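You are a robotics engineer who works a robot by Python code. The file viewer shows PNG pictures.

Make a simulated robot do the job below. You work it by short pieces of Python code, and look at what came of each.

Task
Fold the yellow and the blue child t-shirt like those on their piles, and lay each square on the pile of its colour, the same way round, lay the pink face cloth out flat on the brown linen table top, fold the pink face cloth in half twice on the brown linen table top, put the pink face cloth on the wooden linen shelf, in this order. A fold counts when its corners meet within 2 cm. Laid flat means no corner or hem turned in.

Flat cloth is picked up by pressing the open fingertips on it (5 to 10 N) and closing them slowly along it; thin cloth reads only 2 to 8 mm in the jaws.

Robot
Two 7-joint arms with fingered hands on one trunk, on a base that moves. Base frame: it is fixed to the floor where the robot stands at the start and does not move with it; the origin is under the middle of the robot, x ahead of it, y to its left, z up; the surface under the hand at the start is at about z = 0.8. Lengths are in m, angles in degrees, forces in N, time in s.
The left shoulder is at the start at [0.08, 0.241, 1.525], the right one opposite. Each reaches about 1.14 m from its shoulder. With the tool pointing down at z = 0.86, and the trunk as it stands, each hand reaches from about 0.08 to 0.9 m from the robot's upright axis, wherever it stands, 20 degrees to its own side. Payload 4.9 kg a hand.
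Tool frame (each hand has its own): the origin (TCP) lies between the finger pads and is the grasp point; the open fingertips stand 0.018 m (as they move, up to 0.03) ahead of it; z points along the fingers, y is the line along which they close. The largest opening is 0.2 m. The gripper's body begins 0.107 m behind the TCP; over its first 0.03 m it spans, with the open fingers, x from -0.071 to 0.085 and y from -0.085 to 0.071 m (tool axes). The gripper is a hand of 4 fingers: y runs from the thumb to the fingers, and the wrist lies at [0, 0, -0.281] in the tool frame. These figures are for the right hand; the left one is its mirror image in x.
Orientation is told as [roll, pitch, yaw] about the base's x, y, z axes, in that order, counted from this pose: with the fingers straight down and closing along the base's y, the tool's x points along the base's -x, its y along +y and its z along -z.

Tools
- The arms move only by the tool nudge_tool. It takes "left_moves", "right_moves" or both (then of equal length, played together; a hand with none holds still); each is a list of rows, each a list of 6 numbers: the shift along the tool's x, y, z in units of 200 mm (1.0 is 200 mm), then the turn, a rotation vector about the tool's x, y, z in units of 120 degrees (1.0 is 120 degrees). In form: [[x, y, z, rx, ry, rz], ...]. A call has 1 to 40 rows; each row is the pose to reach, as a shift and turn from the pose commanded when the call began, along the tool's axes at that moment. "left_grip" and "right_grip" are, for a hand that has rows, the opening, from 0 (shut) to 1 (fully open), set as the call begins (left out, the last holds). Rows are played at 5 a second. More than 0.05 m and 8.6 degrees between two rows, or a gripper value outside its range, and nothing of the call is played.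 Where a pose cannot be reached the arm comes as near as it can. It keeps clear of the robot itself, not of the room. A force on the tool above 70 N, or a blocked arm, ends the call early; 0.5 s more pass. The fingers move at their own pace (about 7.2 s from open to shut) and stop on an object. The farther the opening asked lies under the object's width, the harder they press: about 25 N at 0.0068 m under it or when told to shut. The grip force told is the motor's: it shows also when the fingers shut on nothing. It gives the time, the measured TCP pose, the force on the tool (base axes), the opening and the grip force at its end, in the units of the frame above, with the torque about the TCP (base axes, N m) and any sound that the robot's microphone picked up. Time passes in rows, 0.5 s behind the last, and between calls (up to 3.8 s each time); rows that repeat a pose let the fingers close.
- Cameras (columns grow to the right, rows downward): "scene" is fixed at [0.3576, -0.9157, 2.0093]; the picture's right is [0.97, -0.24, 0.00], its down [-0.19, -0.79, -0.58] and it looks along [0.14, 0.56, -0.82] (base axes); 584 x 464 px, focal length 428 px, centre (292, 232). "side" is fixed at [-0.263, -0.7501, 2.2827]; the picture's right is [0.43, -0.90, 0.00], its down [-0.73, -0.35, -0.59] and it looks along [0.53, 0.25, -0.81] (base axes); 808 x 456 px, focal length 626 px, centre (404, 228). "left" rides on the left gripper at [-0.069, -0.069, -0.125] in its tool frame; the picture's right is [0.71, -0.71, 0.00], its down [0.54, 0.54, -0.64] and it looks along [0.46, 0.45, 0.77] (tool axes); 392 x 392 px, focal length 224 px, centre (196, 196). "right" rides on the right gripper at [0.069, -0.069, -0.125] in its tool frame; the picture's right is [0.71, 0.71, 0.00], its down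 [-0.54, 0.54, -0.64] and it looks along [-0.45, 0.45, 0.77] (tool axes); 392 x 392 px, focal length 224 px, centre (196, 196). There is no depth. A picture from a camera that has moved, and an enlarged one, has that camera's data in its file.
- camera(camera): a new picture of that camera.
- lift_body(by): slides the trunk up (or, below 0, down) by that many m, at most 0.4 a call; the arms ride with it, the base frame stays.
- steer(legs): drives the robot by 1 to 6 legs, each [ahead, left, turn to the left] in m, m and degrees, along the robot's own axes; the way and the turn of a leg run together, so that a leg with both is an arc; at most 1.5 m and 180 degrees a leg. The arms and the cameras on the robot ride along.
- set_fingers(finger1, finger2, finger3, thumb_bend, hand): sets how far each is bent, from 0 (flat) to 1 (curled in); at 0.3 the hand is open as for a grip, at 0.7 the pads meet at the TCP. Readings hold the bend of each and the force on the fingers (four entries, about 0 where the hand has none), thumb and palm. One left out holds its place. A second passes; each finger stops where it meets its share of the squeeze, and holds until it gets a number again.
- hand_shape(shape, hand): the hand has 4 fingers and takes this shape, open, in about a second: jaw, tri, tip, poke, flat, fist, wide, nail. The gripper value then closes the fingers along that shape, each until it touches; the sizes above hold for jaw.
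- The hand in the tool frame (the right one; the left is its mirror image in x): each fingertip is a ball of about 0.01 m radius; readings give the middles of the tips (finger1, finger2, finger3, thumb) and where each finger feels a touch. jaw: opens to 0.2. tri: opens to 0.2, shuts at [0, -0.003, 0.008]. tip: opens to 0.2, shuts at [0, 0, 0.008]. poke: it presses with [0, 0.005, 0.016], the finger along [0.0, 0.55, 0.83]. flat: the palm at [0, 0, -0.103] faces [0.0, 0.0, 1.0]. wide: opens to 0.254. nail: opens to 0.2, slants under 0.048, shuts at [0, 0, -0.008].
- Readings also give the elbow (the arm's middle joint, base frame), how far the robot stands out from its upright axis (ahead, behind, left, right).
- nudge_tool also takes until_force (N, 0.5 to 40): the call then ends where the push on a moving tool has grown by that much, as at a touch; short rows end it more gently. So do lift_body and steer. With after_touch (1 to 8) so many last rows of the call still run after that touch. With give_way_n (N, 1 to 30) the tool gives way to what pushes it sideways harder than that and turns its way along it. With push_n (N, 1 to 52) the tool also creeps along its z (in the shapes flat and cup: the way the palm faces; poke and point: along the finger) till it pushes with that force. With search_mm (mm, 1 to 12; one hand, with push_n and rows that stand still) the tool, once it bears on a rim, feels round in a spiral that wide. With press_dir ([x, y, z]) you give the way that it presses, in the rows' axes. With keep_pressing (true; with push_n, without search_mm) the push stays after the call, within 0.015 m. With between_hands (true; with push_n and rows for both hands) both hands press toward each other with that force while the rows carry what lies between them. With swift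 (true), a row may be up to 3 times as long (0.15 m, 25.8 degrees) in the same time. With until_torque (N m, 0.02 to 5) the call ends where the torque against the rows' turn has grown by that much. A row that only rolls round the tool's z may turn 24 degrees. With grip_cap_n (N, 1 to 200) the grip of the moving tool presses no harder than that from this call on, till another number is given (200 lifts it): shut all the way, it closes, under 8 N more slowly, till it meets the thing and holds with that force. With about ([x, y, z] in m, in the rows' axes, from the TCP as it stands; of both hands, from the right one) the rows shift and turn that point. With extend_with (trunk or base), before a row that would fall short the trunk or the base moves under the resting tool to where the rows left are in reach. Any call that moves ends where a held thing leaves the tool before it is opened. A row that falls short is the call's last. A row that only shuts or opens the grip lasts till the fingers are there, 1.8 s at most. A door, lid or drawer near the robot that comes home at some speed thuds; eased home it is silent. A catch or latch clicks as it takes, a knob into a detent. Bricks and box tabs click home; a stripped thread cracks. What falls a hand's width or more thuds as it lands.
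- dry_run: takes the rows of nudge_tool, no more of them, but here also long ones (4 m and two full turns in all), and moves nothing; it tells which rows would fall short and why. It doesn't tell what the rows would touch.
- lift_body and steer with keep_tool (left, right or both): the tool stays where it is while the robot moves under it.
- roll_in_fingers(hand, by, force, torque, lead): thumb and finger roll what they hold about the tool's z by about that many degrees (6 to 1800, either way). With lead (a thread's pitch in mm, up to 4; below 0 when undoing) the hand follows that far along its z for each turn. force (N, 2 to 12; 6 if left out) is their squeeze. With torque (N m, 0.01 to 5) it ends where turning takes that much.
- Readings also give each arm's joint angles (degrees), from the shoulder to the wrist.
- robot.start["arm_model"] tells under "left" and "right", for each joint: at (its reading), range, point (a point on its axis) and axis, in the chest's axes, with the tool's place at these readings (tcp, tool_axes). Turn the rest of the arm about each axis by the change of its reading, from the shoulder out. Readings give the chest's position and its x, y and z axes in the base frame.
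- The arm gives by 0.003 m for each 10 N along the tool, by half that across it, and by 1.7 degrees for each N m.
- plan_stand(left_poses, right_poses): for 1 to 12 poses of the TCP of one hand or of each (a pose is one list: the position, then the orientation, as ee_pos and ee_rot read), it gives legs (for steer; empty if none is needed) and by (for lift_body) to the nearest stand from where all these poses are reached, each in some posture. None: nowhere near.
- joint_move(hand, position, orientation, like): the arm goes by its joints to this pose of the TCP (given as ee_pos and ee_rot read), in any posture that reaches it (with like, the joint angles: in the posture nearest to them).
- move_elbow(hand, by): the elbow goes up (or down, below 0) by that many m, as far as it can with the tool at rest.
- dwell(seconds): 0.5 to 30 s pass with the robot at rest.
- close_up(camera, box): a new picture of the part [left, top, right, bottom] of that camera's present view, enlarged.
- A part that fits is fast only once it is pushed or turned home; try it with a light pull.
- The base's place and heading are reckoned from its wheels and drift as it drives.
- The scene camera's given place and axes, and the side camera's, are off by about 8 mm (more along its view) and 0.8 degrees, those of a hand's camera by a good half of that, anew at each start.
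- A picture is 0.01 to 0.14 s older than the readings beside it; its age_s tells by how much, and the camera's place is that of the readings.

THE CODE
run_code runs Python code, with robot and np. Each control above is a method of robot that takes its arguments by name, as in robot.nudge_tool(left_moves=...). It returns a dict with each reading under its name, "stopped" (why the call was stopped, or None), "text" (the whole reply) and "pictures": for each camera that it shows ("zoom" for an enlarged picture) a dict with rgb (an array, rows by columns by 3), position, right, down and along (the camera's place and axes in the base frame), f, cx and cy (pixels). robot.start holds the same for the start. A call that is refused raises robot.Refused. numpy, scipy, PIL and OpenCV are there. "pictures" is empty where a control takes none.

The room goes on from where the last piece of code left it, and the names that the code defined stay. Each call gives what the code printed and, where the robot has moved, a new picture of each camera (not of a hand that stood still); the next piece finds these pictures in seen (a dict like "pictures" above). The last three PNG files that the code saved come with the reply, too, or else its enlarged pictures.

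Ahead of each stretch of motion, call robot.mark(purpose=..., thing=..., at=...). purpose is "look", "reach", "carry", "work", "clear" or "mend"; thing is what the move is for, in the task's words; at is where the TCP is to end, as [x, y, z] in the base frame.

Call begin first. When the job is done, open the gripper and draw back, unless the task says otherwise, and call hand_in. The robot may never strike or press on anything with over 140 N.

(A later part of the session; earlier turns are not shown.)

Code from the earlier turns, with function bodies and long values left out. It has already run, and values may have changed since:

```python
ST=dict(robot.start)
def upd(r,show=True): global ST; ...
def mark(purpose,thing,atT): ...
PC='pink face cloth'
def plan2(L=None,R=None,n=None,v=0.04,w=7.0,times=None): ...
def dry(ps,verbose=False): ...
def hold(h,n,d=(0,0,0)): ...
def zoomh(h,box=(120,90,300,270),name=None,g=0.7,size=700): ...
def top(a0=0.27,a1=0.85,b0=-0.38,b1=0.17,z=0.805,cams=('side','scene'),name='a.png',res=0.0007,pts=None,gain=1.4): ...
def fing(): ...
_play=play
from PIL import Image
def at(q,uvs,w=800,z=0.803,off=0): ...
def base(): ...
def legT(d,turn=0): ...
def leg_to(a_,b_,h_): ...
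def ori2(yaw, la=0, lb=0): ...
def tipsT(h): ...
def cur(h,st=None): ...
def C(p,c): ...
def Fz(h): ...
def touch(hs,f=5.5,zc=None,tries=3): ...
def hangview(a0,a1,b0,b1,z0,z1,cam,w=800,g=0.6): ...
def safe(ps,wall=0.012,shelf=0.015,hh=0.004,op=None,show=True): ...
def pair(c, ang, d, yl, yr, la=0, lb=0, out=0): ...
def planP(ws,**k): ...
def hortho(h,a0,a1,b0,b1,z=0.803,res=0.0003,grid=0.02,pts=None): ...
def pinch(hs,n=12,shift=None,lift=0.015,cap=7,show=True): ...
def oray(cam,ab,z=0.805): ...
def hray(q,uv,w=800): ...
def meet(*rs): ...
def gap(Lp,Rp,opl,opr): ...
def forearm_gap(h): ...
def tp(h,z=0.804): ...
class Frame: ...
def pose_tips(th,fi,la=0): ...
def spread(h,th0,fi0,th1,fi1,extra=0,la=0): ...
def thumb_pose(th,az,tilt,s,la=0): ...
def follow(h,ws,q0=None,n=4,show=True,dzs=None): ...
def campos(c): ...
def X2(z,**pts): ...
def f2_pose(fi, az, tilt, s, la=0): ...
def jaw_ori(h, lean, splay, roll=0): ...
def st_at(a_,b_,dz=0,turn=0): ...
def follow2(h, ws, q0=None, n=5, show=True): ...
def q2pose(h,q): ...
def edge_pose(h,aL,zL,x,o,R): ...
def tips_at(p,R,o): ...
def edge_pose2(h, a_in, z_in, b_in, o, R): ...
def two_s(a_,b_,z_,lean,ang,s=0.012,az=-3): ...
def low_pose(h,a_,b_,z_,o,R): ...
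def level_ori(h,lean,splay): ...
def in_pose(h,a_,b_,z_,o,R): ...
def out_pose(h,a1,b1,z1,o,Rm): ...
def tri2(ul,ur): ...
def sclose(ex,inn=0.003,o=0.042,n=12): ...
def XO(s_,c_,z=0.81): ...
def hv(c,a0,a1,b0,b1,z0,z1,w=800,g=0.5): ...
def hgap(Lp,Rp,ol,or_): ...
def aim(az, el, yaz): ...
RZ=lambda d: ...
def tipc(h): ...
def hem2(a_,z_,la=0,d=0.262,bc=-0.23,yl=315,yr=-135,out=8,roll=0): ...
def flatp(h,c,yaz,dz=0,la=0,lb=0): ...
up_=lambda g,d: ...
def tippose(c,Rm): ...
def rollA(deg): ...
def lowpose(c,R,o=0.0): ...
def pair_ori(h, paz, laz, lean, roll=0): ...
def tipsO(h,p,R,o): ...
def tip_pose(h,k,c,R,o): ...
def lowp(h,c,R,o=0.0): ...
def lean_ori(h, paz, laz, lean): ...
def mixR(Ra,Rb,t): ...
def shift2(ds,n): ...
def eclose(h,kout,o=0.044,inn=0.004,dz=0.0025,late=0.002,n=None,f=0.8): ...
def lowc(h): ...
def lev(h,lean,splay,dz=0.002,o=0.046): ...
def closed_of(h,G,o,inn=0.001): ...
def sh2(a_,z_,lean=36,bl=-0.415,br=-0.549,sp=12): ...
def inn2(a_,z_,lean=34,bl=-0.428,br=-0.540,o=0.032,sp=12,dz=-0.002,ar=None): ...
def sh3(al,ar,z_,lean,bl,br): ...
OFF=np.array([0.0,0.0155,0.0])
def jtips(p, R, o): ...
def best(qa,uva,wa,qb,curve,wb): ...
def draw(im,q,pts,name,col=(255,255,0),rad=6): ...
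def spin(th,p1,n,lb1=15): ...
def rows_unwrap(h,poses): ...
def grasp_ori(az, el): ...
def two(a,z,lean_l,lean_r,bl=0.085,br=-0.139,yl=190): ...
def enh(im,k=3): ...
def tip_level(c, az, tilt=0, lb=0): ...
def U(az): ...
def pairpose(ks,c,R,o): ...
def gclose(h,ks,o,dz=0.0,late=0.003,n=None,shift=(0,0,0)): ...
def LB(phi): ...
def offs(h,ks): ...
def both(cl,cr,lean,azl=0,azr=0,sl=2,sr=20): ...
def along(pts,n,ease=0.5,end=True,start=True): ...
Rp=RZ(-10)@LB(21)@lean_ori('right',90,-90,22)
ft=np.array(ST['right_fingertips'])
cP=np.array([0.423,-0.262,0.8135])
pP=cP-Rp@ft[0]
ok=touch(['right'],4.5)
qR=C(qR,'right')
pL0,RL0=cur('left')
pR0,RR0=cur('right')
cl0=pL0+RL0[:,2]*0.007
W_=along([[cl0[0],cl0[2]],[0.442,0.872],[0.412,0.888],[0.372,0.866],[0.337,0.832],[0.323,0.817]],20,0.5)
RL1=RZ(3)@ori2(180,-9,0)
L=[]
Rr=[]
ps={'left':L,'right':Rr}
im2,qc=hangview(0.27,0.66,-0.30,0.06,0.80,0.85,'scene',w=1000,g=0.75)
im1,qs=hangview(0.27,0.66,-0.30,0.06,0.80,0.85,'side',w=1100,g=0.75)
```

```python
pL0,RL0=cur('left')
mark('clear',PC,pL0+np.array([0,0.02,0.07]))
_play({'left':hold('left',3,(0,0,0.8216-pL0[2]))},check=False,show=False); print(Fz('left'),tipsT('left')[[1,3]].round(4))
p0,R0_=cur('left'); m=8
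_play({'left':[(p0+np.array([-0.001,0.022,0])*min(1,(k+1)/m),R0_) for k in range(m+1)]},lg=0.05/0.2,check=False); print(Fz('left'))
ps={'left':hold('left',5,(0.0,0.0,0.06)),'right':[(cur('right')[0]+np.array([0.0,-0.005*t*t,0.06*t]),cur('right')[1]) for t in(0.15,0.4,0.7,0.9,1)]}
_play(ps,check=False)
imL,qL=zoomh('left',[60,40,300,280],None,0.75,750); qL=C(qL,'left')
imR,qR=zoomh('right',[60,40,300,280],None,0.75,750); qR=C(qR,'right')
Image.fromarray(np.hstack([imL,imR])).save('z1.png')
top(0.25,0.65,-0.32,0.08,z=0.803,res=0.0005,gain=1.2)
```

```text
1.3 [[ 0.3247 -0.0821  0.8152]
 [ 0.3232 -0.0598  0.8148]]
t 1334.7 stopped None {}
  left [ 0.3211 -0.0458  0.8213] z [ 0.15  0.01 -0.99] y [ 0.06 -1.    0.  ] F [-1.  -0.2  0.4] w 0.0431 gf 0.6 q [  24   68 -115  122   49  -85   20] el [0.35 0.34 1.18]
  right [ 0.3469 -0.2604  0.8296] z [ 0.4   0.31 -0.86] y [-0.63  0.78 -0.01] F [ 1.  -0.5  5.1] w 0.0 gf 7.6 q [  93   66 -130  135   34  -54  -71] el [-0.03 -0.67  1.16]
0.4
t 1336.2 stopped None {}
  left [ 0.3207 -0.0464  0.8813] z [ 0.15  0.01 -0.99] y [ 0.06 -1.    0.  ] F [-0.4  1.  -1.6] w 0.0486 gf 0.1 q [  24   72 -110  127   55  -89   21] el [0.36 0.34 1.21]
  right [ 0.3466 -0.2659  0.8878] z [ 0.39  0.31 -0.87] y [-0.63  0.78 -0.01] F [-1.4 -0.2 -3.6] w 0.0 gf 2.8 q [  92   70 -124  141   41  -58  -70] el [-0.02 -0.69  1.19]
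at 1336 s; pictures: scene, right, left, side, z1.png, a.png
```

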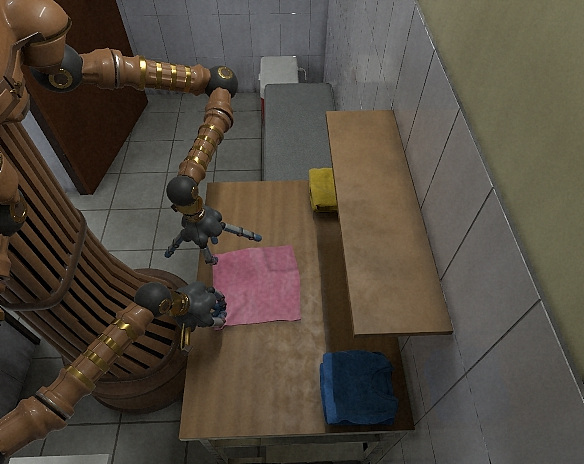

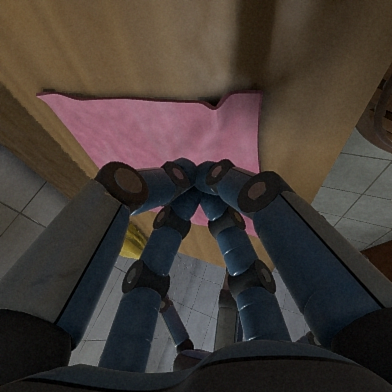

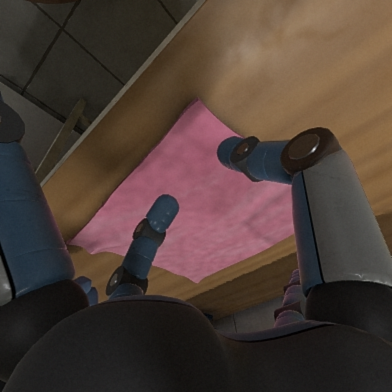

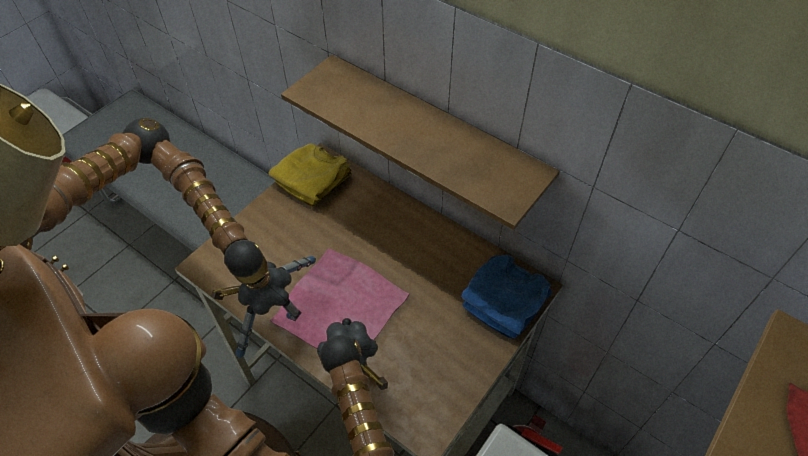

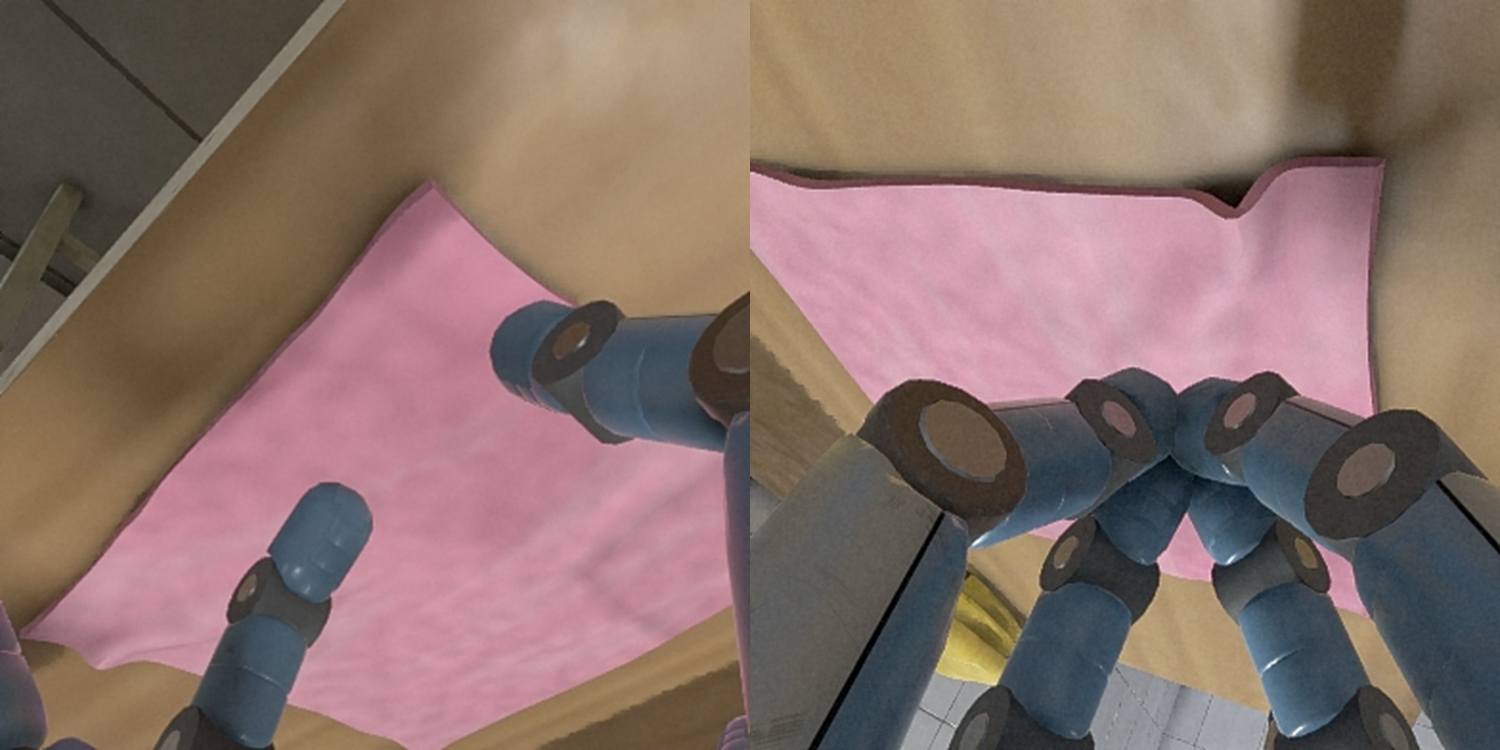

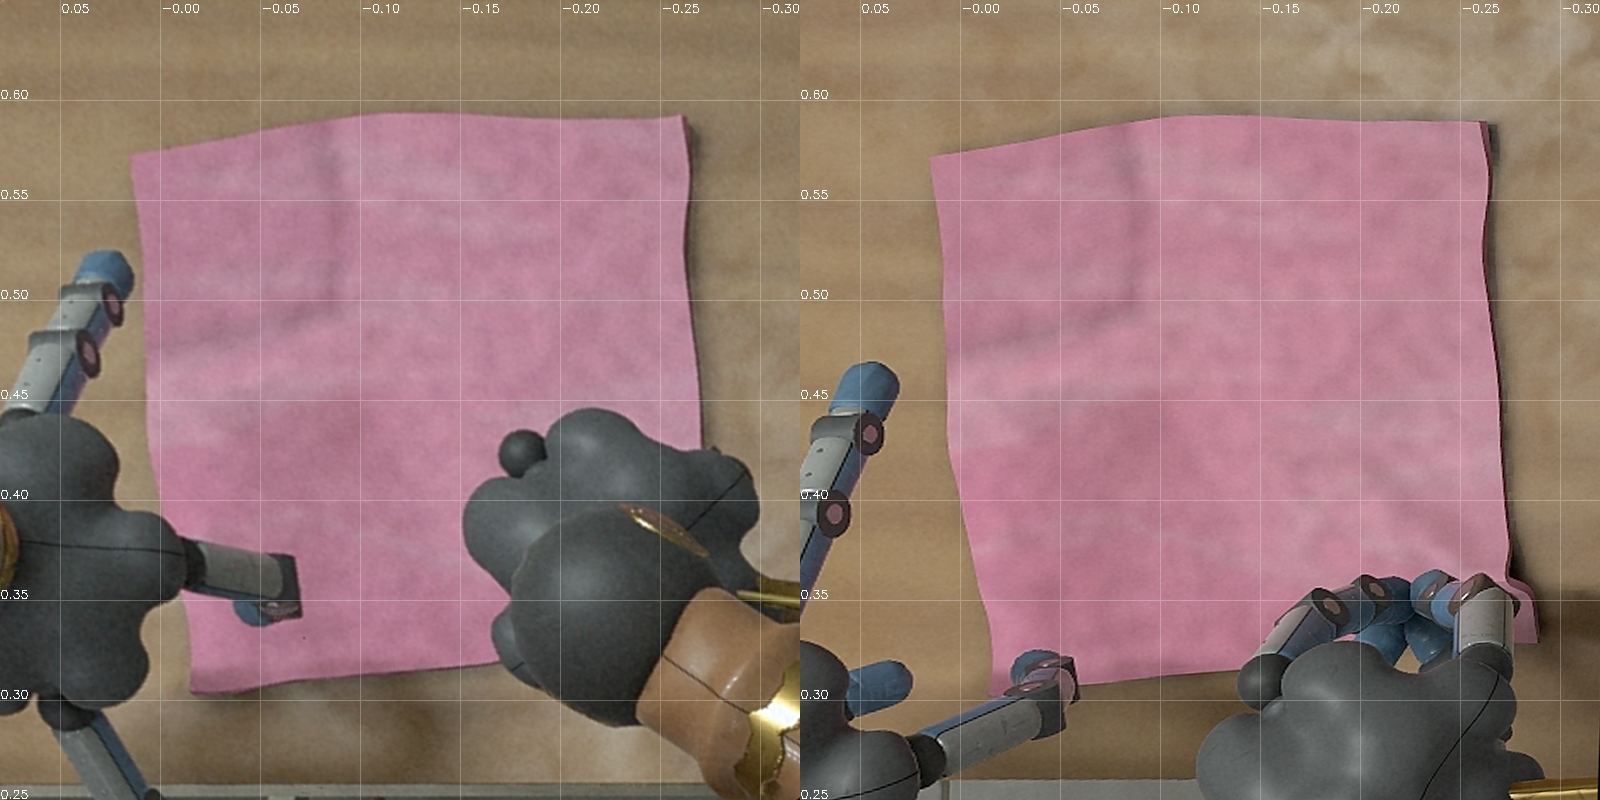

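```python
print(at(qR,[(630,166),(545,168),(622,300),(440,195)],750,0.803).tolist(),at(qR,[(485,215)],750,0.815).tolist())
ft=np.array(ST['right_fingertips']); print(ft)
Rp2=RZ(-10)@LB(27)@lean_ori('right',90,-90,16); print((ft@Rp2.T).round(4))
cP=np.array([0.333,-0.268,0.8135]); pP=cP-Rp2@ft[0]
print(dry(plan2(R=[(pP,Rp2),(pP+np.array([-0.018,-0.003,0]),Rp2),(pP+np.array([-0.018,-0.003,0.04]),Rp2)],n=8)))
```

```text
[[0.3237, -0.2867, 0.803], [0.3447, -0.2843, 0.803], [0.3225, -0.2438, 0.803], [0.3752, -0.2732, 0.803]] [[0.3573, -0.2779, 0.815]]
[[ 0.0088  0.0004  0.0103]
 [-0.0001  0.013   0.0114]
 [-0.0082 -0.0001  0.0089]
 [ 0.0001 -0.0125  0.0089]]
[[-0.001  -0.0027 -0.0132]
 [-0.0022  0.0126 -0.0116]
 [ 0.0097  0.0064 -0.0036]
 [ 0.0116 -0.0082 -0.0058]]
True
at 1336 s; pictures: scene, side
```

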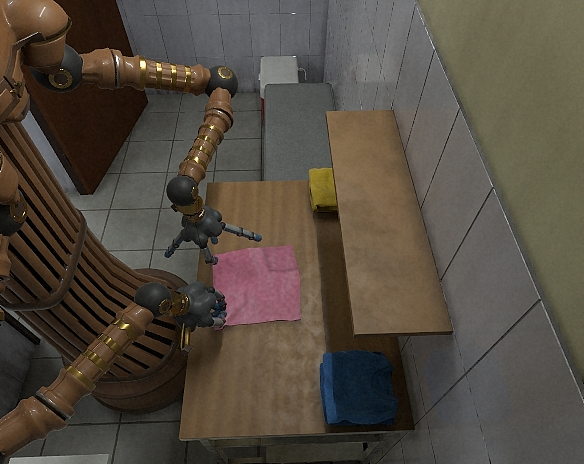

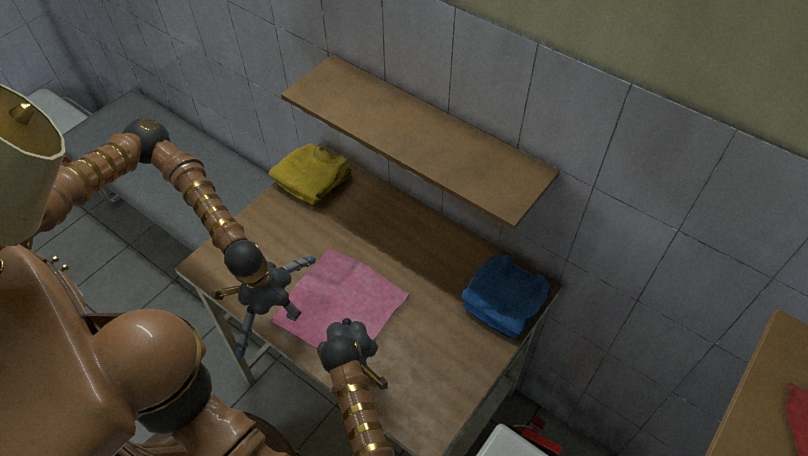

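```python
cP=np.array([0.331,-0.270,0.8122]); pP=cP-Rp2@ft[0]
mark('work',PC,pP+np.array([-0.017,0,0]))
ps=plan2(R=[(pP+np.array([-0.002,0,0.018]),Rp2),(pP,Rp2)],n=7)
ps['right']+=[(pP,Rp2)]+[(pP+np.array([-0.017,-0.001,0])*t,Rp2) for t in(0.2,0.5,0.8,1,1)]
_play(ps); print(Fz('right'))
mark('clear',PC,pP+np.array([0,0,0.06]))
_play({'right':[(cur('right')[0]+np.array([0.012*t*t,0,0.06*t]),cur('right')[1]) for t in(0.15,0.4,0.7,0.9,1)]},check=False)
imR,qR=zoomh('right',[20,40,300,320],'z1.png',0.75,900); qR=C(qR,'right')
top(0.25,0.65,-0.32,0.08,z=0.803,res=0.0005,gain=1.2)
```

```text
t 1339.1 stopped None {}
  left [ 0.3207 -0.0461  0.8813] z [ 0.15  0.01 -0.99] y [ 0.06 -1.    0.  ] F [-0.1  1.  -1. ] w 0.0486 gf 0.0 q [  24   72 -110  127   55  -89   21] el [0.36 0.34 1.21]
  right [ 0.3153 -0.2678  0.827 ] z [ 0.48  0.2  -0.86] y [-0.59  0.79 -0.14] F [ 0.3 -0.   1.6] w 0.0 gf 7.7 q [  93   68 -139  140   16  -58  -59] el [-0.04 -0.68  1.16]
1.6
t 1340.6 stopped None {}
  left [ 0.3207 -0.0461  0.8815] z [ 0.15  0.01 -0.99] y [ 0.06 -1.    0.  ] F [-0.   1.  -1.1] w 0.0486 gf 0.0 q [  24   72 -110  127   55  -89   21] el [0.36 0.34 1.21]
  right [ 0.3267 -0.2682  0.8858] z [ 0.47  0.2  -0.86] y [-0.59  0.79 -0.14] F [-2.3 -0.3 -1.7] w 0.0 gf 3.0 q [  90   72 -131  146   23  -62  -58] el [-0.01 -0.69  1.2 ]
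at 1341 s; pictures: scene, right, side, z1.png, a.png
```

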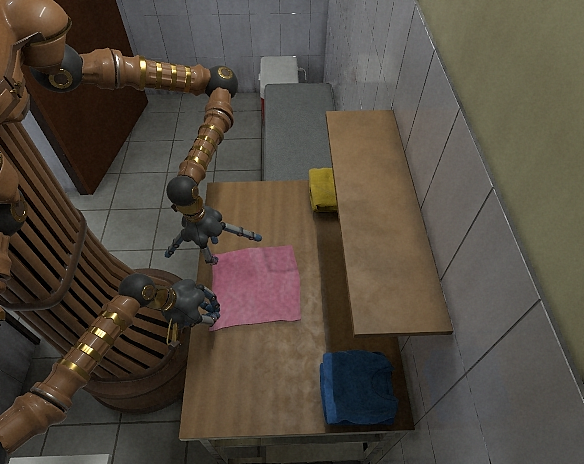

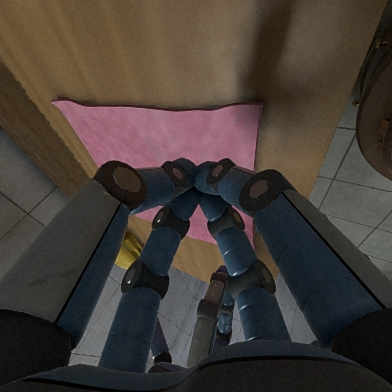

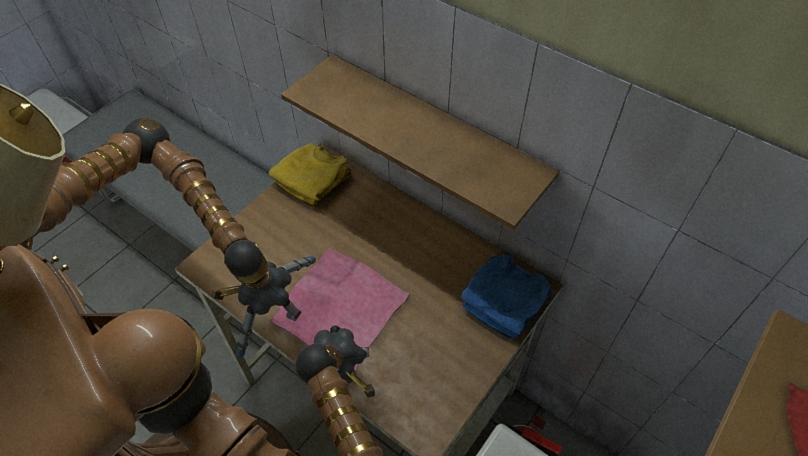

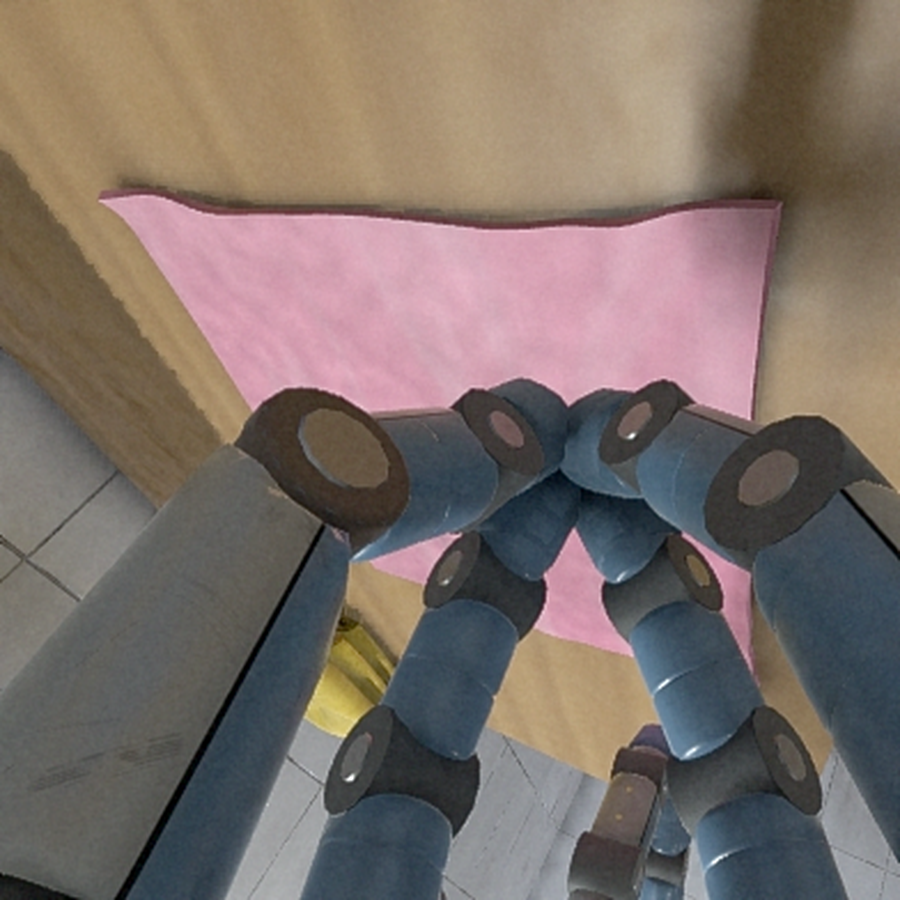

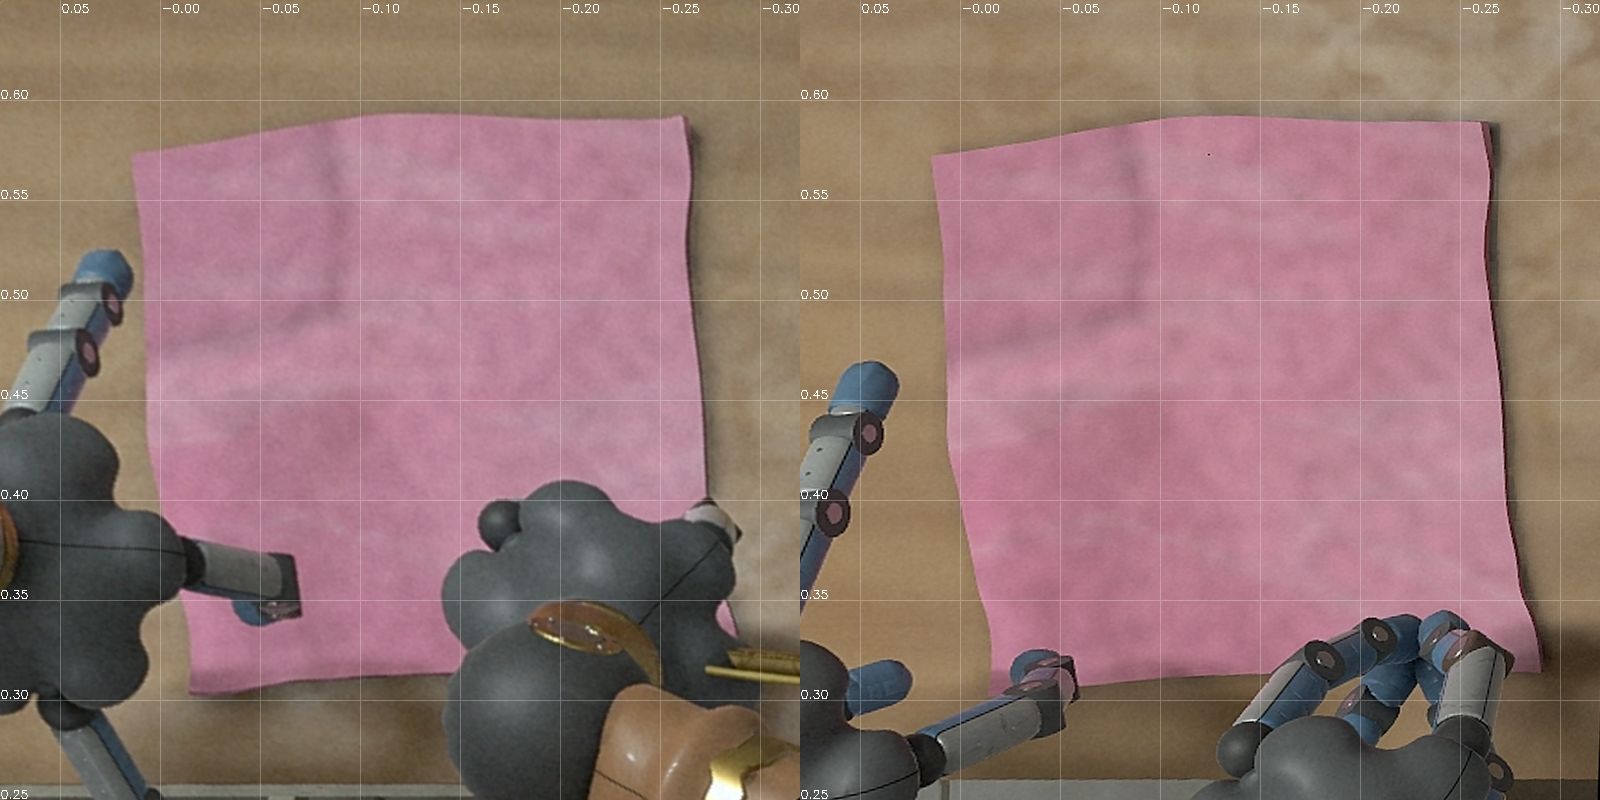

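```python
print(base(),ST['stands out'])
NL=np.array([0.303,-0.015,0]);FL=np.array([0.572,0.014,0]);FR=np.array([0.589,-0.263,0]);NR=np.array([0.314,-0.290,0])
mark('reach',PC,(0.555,-0.245,0.87))
leg=leg_to(-0.225,-0.105,0); print(leg)
upd(robot.steer(legs=[leg]),False); print(base())
oL=0.041; oR=0.066
def far_poses(FL,FR,azl=6,azr=3):
    cl=FL-U(azl)*0.0345+U(azl-90)*0.017+[0,0,0.8132]
    cr=FR-U(azr)*0.0345+U(azr+90)*0.018+[0,0,0.8128]
    pl,Rl=tip_level(cl,azl,0,2); Rr_=RZ(azr)@lean_ori('right',90,-90,20); pr,_=pairpose((0,3),cr,Rr_,oR)
    return (pl,Rl),(pr,Rr_)
(pl,Rl),(pr,Rr_)=far_poses(FL,FR)
up=np.array([0,0,0.04])
ps=plan2(L=[(np.array([0.42,-0.04,0.895]),mixR(cur('left')[1],Rl,0.65)),(pl+up,Rl)],R=[(np.array([0.42,-0.27,0.90]),mixR(cur('right')[1],Rr_,0.65)),(pr+up,Rr_)],n=17)
safe(ps,op=0.06); _play(ps,lg=oL/0.2,rg_=oR/0.2); fing()
imL,qL=zoomh('left',[110,60,310,260],None,0.75,750); qL=C(qL,'left')
imR,qR=zoomh('right',[90,40,290,240],None,0.75,750); qR=C(qR,'right')
tl=tips_at(pl,Rl,oL)[[1,3]]; tl[:,2]=0.803; tr=tips_at(pr,Rr_,oR)[[0,3]]; tr[:,2]=0.803
draw(imL,qL,np.vstack([tl,FL+[0,0,0.803]]),'z1.png'); draw(imR,qR,np.vstack([tr,FR+[0,0,0.803]]),'z2.png')
```

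```text
(np.float64(-0.118), np.float64(-0.035), -0.1) [0.6, 0.3, 0.45, 0.74]
[-0.10693888631445914, -0.07009335734563094, 0.1]
(np.float64(-0.228), np.float64(-0.107), 0.3)
left 17 rows; wall gap 0.241 shelf gap 0.098 zmin 0.843
right 17 rows; wall gap 0.247 shelf gap 0.082 zmin 0.844
hand-hand gap 0.025
t 1347.1 stopped None {}
  left [ 0.5399 -0.0063  0.8613] z [ 0.01 -0.03 -1.  ] y [-0.99 -0.11 -0.  ] F [-1.6  0.6  0.1] w 0.0409 gf 0.1 q [  24   82 -108   76   86  -69 -120] el [0.27 0.28 1.28]
  right [ 0.5526 -0.221   0.8707] z [-0.02  0.34 -0.94] y [-0.74  0.63  0.24] F [-1.4 -0.1  1.3] w 0.0668 gf 0.1 q [  36   74  -98   75   93  -66 -102] el [ 0.22 -0.57  1.23]
  left ff [0.0, 0.0, 0.0, 0.0, 0.1, 0.0] tips [[-146, -1, -13], [0, 30, 8], [143, 0, -9], [0, -30, 8]]
  right ff [0.0, 0.1, 0.0, 0.0, 0.0, 0.0] tips [[44, 0, 8], [0, 43, 9], [-42, -1, 8], [0, -43, 8]]
at 1347 s; pictures: scene, right, left, side, z1.png, z2.png
```

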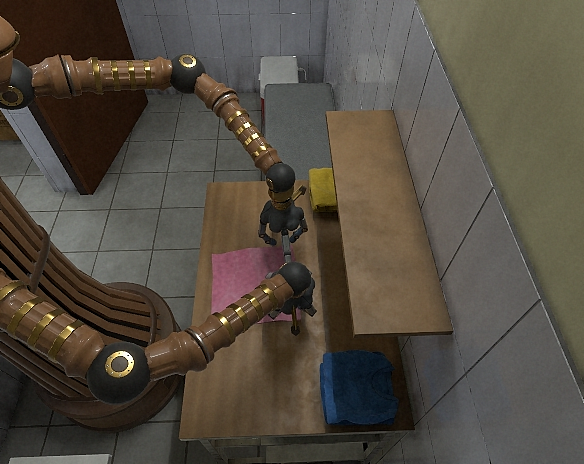

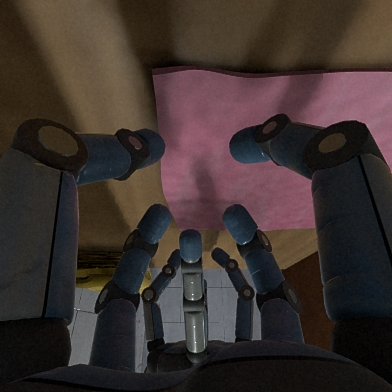

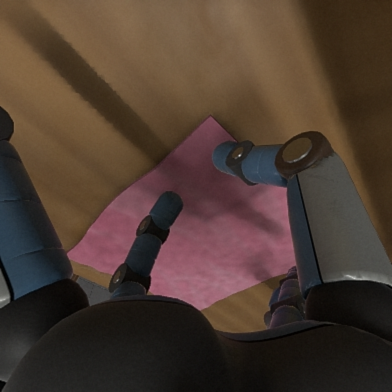

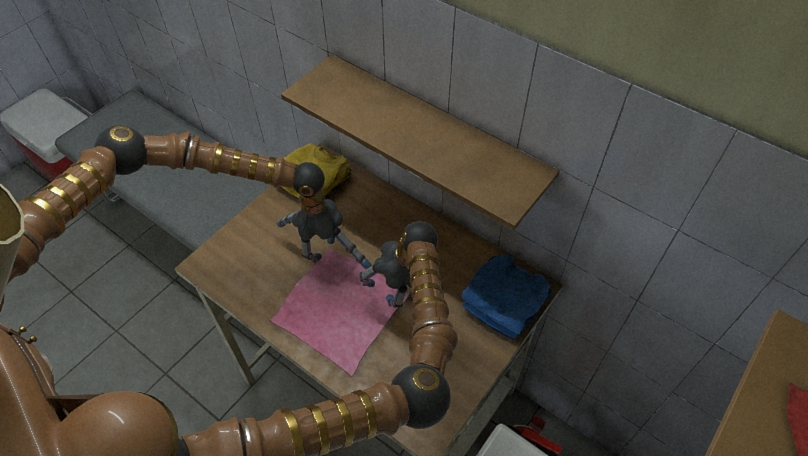

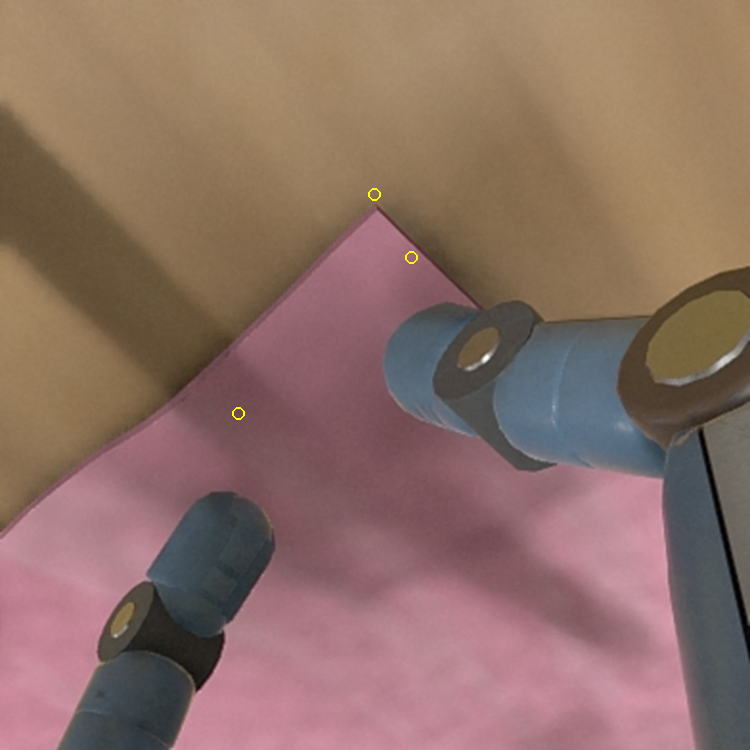

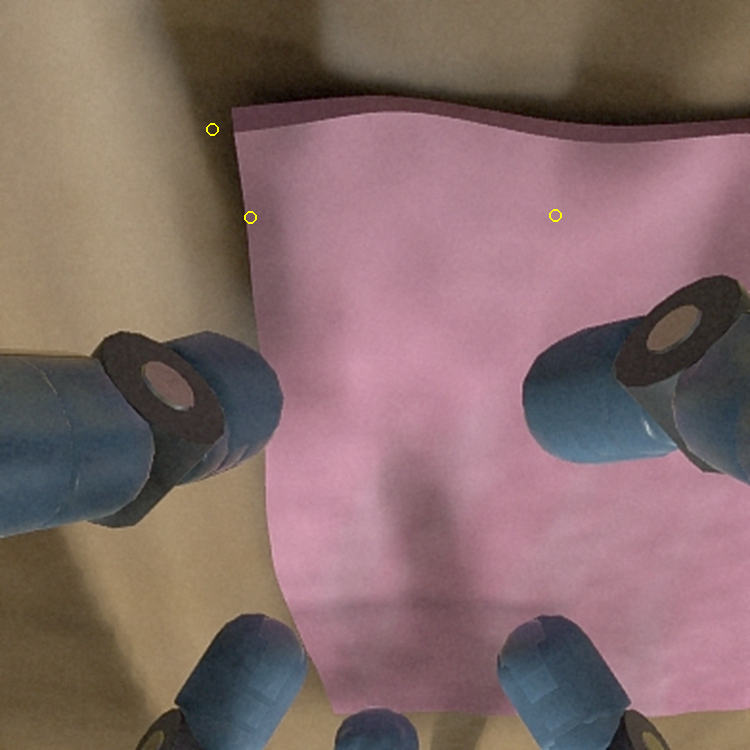

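```python
fl=at(qL,[(377,209)],750,0.803)[0]; fr=at(qR,[(235,131)],750,0.806)[0]; print(fl,fr)
dO=((FL-fl)+(FR-fr))/2; dO[2]=0; print(dO)
OFF=OFF+dO.round(4); fl=fl+dO; fr=fr+dO; fl[2]=fr[2]=0
(pl,Rl),(pr,Rr_)=far_poses(fl-[0.001,0,0],fr-[0.001,0,0])
p1,_=cur('left'); p2,_=cur('right'); ts=(0.35,0.65,0.87,1,1)
mark('reach',PC,pr)
_play({'left':[(p1+(pl-p1)*t,Rl) for t in ts],'right':[(p2+(pr-p2)*t,Rr_) for t in ts]},check=False,show=False)
ok=touch(['left','right'],6.0); print(ok,Fz('left'),Fz('right'),tipsT('right')[[0,3]].round(4),tipsT('left')[[1,3]].round(4))
```

```text
[0.5704 0.011  0.803 ] [ 0.5845 -0.2647  0.806 ]
[0.00305 0.00235 0.     ]
t 1349.9 stopped None {}
  left [ 0.5394 -0.0069  0.8211] z [ 0.01 -0.03 -1.  ] y [-1.  -0.1 -0. ] F [-1.6 -0.2  6.3] w 0.0407 gf 0.2 q [  23   79 -110   74   85  -66 -121] el [0.27 0.27 1.26]
  right [ 0.5507 -0.221   0.831 ] z [-0.01  0.33 -0.94] y [-0.74  0.63  0.23] F [-0.7  0.6  8.3] w 0.0656 gf 0.0 q [  36   72 -100   73   92  -64 -103] el [ 0.22 -0.56  1.21]
True 6.3 8.3 [[ 0.5223 -0.2481  0.8133]
 [ 0.5813 -0.2442  0.8139]] [[ 0.51   -0.0097  0.813 ]
 [ 0.5691 -0.0042  0.8128]]
at 1350 s; pictures: scene, right, left, side
```

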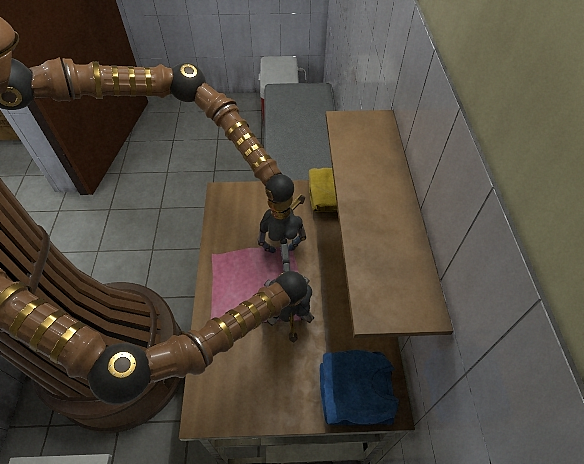

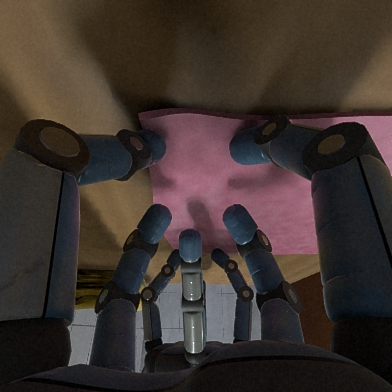

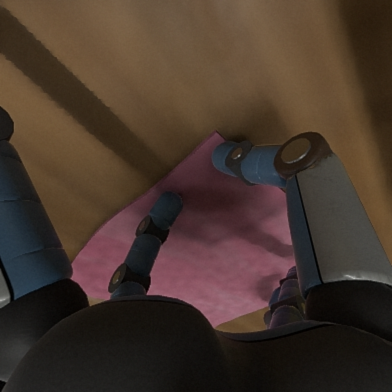

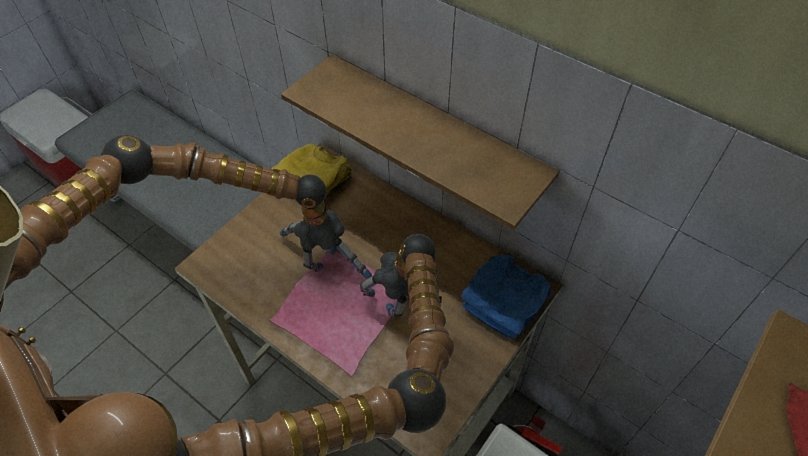

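```python
mark('work',PC,(0.36,-0.26,0.83))
rr=gclose('right',(0,3),oR,dz=0.0,late=0.002,shift=-U(3)*0.018)
p0,R0_=cur('left'); ll=[(p0-U(6)*0.018*min(1,(k+1)/6.8),R0_) for k in range(len(rr))]
_play({'left':ll,'right':rr},lg=0,rg_=0,check=False,grip_cap_n=8); fing()
_play({'left':hold('left',4,(-0.008,-0.003,0.03)),'right':hold('right',4,(-0.008,0.002,0.03))},check=False); fing()
imL,qL=zoomh('left',[130,110,270,250],None,0.75,700); qL=C(qL,'left')
imR,qR=zoomh('right',[130,110,270,250],None,0.75,700); qR=C(qR,'right')
Image.fromarray(np.hstack([imL,imR])).save('z1.png')
top(0.25,0.65,-0.32,0.08,z=0.803,res=0.0005,gain=1.2)
```

```text
t 1353.6 stopped None {}
  left [ 0.5225 -0.0087  0.8205] z [ 0.01 -0.03 -1.  ] y [-1.  -0.1 -0. ] F [ 0.4 -0.6  3.9] w 0.0078 gf 8.1 q [  24   79 -110   77   84  -66 -118] el [0.27 0.28 1.26]
  right [ 0.5337 -0.2406  0.8252] z [-0.01  0.35 -0.94] y [-0.74  0.63  0.24] F [-0.5  3.6  5.7] w 0.0 gf 8.0 q [  40   71 -101   76   91  -63 -104] el [ 0.2  -0.58  1.21]
  left ff [0.1, 0.0, 0.0, 0.1, 0.0, 0.0] tips [[-115, 0, 6], [0, 11, 6], [118, 0, 6], [0, -11, 7]]
  right ff [0.0, 0.1, 0.0, 0.1, 0.0, 0.0] tips [[14, 3, 9], [2, 9, 10], [-8, 0, 12], [0, -12, 9]]
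t 1354.8 stopped None {}
  left [ 0.5139 -0.0116  0.849 ] z [ 0.01 -0.03 -1.  ] y [-1.  -0.1 -0. ] F [ 0.  -0.1 -1.2] w 0.0076 gf 8.2 q [  25   82 -110   82   85  -68 -116] el [0.27 0.29 1.28]
  right [ 0.525  -0.2407  0.8532] z [-0.01  0.34 -0.94] y [-0.74  0.63  0.24] F [-1.2  2.4 -0.1] w 0.0 gf 8.0 q [  42   73 -101   81   91  -64 -101] el [ 0.2  -0.6   1.22]
  left ff [0.2, 0.0, 0.0, 0.0, 0.0, 0.0] tips [[-115, 0, 6], [0, 11, 6], [116, 0, 6], [0, -11, 7]]
  right ff [0.0, 0.0, 0.1, 0.0, 0.1, 0.0] tips [[14, 2, 9], [2, 9, 10], [-8, 0, 12], [0, -12, 9]]
at 1355 s; pictures: scene, right, left, side, z1.png, a.png
```

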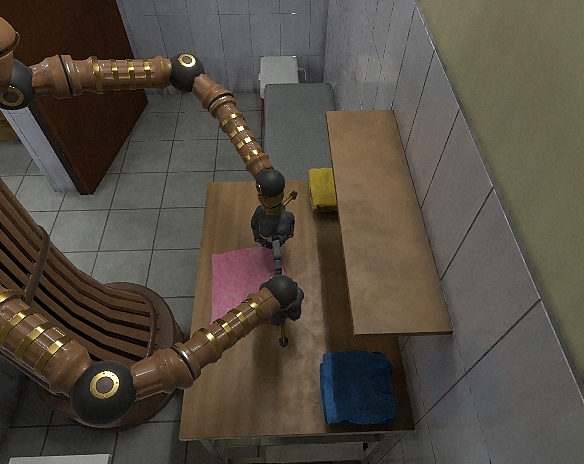

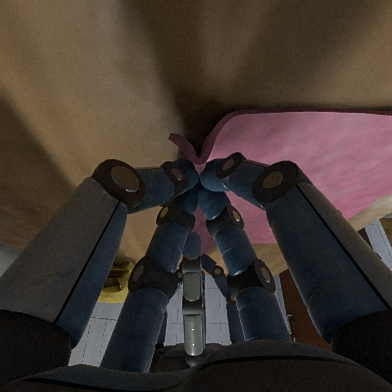

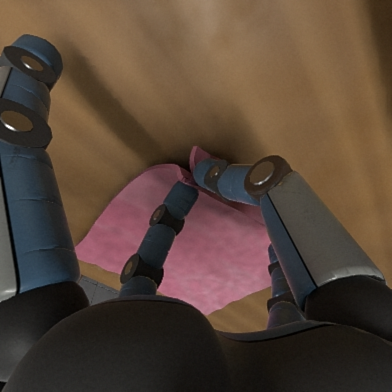

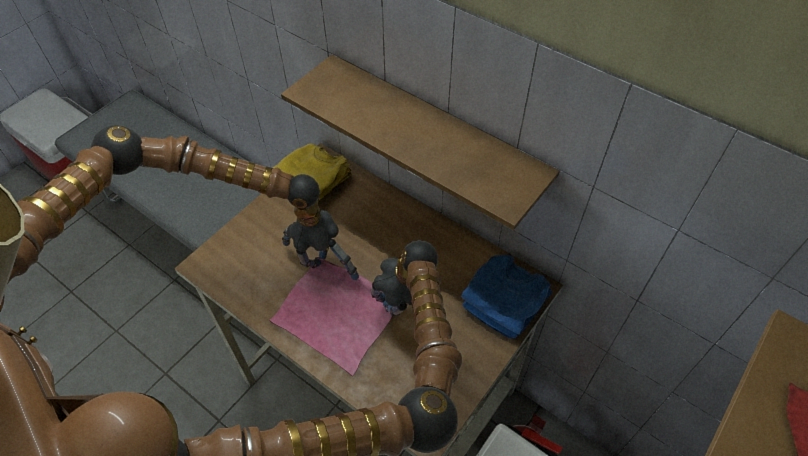

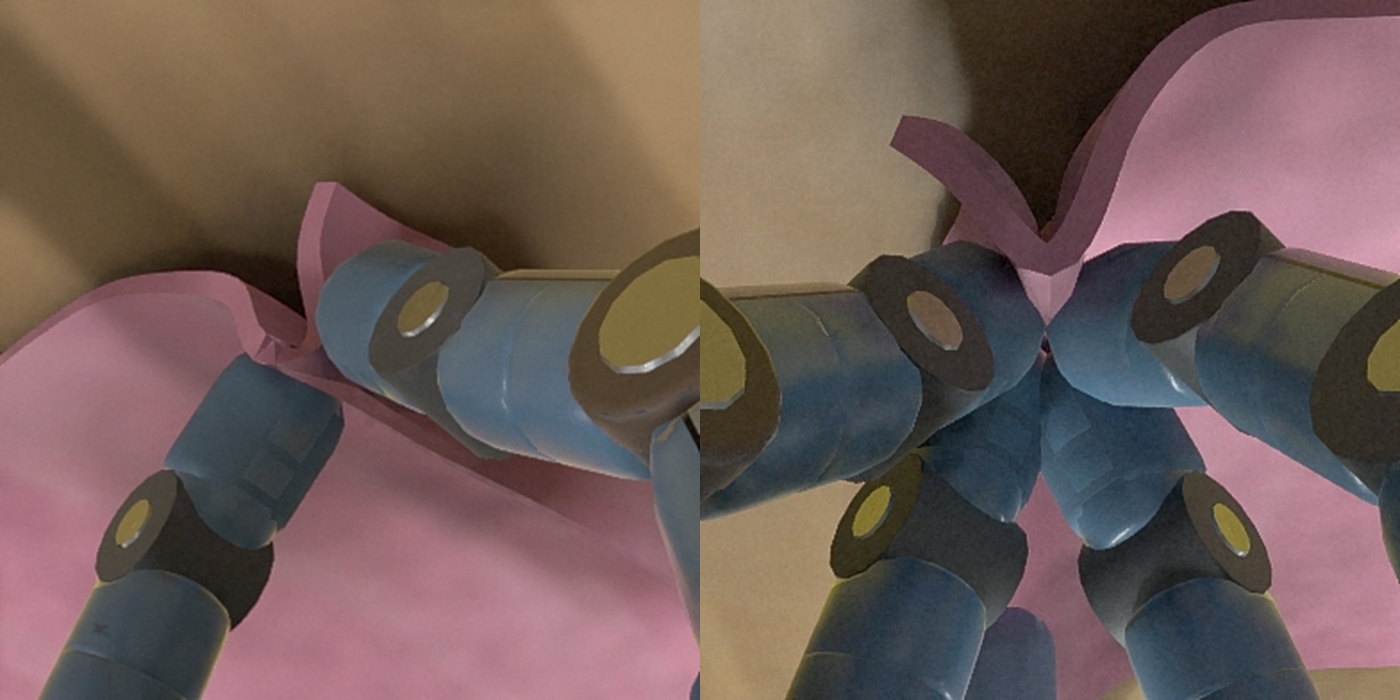

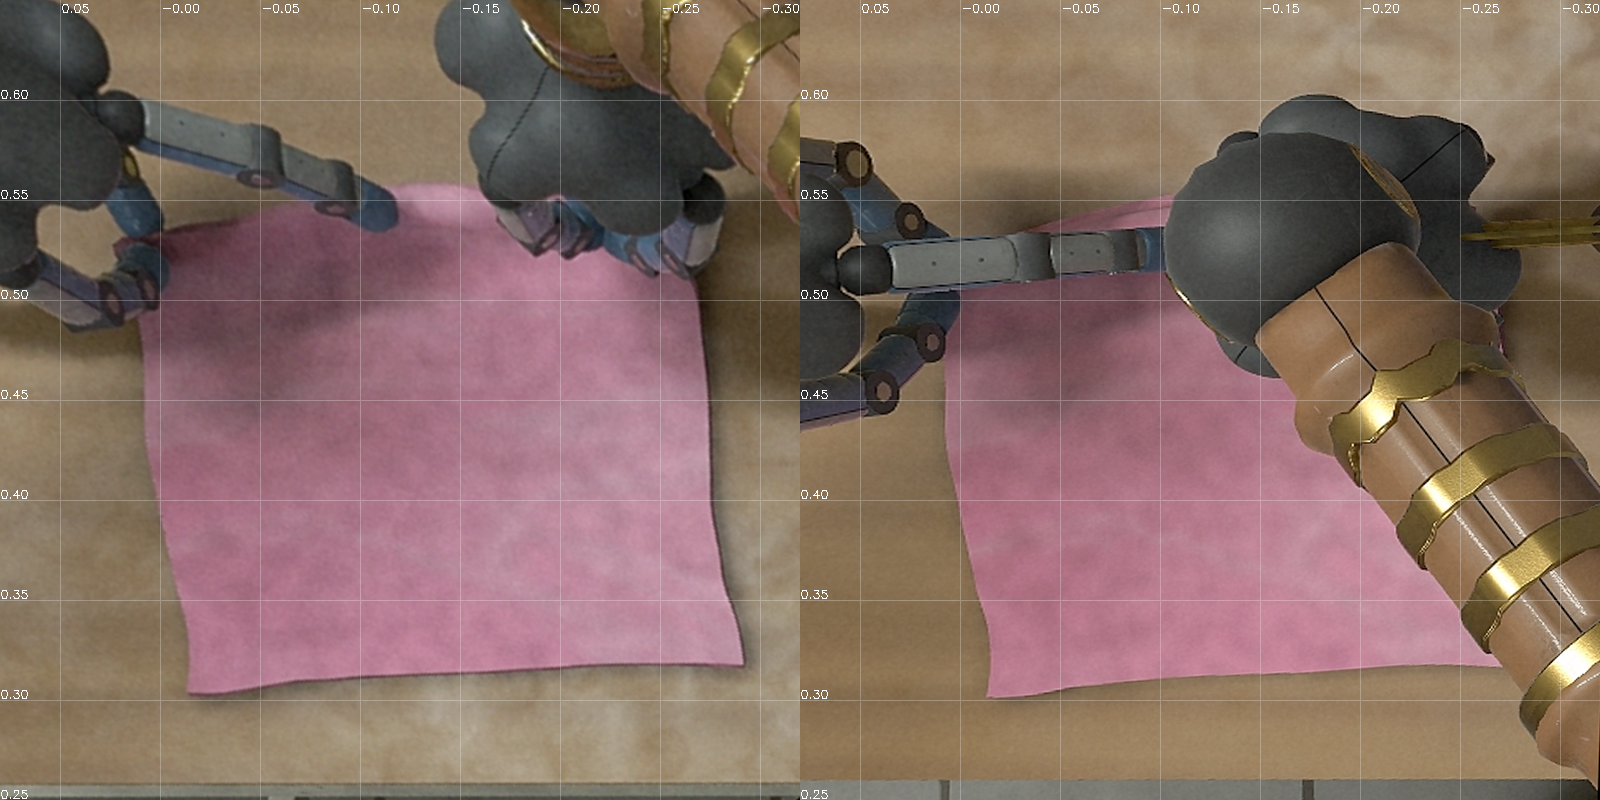

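```python
NL=np.array([0.303,-0.014,0]); NR=np.array([0.317,-0.291,0])
oL_=offs('left',(1,3)); oR_=offs('right',(0,3))
cl0=cur('left')[0]+cur('left')[1]@oL_; cr0=cur('right')[0]+cur('right')[1]@oR_; print(cl0,cr0)
cl1=NL+U(6)*0.052+U(-84)*0.019; cr1=NR+U(7)*0.051+U(97)*0.021; print(cl1,cr1,np.linalg.norm(cl1-cr1))
W_=along([[0.52,0.842],[0.49,0.878],[0.465,0.893],[0.44,0.898],[0.415,0.892],[0.393,0.877],[0.372,0.850],[0.362,0.826]],18,0.5)
rows=[]
for i,(a_,z_) in enumerate(W_):
    s=(0.52-a_)/(0.52-0.362); t=(i+1)/len(W_)
    cl=cl0+(cl1-cl0)*s; cr=cr0+(cr1-cr0)*s; cl[2]=cr[2]=z_
    rows.append(both(cl,cr,22*t,6-2*t,3+2*t,2+2*t,20))
ps={'left':[r_[0] for r_ in rows],'right':[r_[1] for r_ in rows]}
safe(ps,op=0.003); mark('work',PC,ps['right'][-1][0]); _play(ps); fing()
imL,qL=zoomh('left',[90,70,330,310],None,0.75,750); qL=C(qL,'left')
imR,qR=zoomh('right',[80,70,320,310],None,0.75,750); qR=C(qR,'right')
Image.fromarray(np.hstack([imL,imR])).save('z1.png')
top(0.25,0.55,-0.32,0.08,z=0.806,res=0.0005,gain=1.2)
```

```text
[ 0.51400041 -0.01158489  0.84244707] [ 0.5239353  -0.24529157  0.84158001]
[ 0.35670118 -0.02746044  0.        ] [ 0.3650606  -0.26394119  0.        ] 0.23662846184656378
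left 18 rows; wall gap 0.281 shelf gap 0.134 zmin 0.810
right 18 rows; wall gap 0.283 shelf gap 0.121 zmin 0.813
hand-hand gap 0.042
t 1358.8 stopped None {}
  left [ 0.3533 -0.0283  0.8329] z [ 0.37 -0.07 -0.92] y [-0.93 -0.08 -0.37] F [-2.  -0.9  0.1] w 0.0073 gf 8.0 q [  34   80 -122  121   39  -68  -73] el [0.23 0.35 1.26]
  right [ 0.3619 -0.2588  0.838 ] z [ 0.32  0.34 -0.88] y [-0.8   0.6  -0.06] F [-1.7 -1.1  2.1] w 0.0 gf 7.9 q [  67   70 -118  121   48  -52  -78] el [ 0.05 -0.71  1.19]
  left ff [0.0, 0.0, 0.0, 0.0, 0.1, 0.0] tips [[-115, 0, 6], [0, 11, 6], [116, 0, 6], [0, -12, 8]]
  right ff [0.1, 0.1, 0.1, 0.0, 0.0, 0.0] tips [[12, 2, 9], [2, 9, 10], [-8, -2, 13], [0, -12, 9]]
at 1359 s; pictures: scene, right, left, side, z1.png, a.png
```

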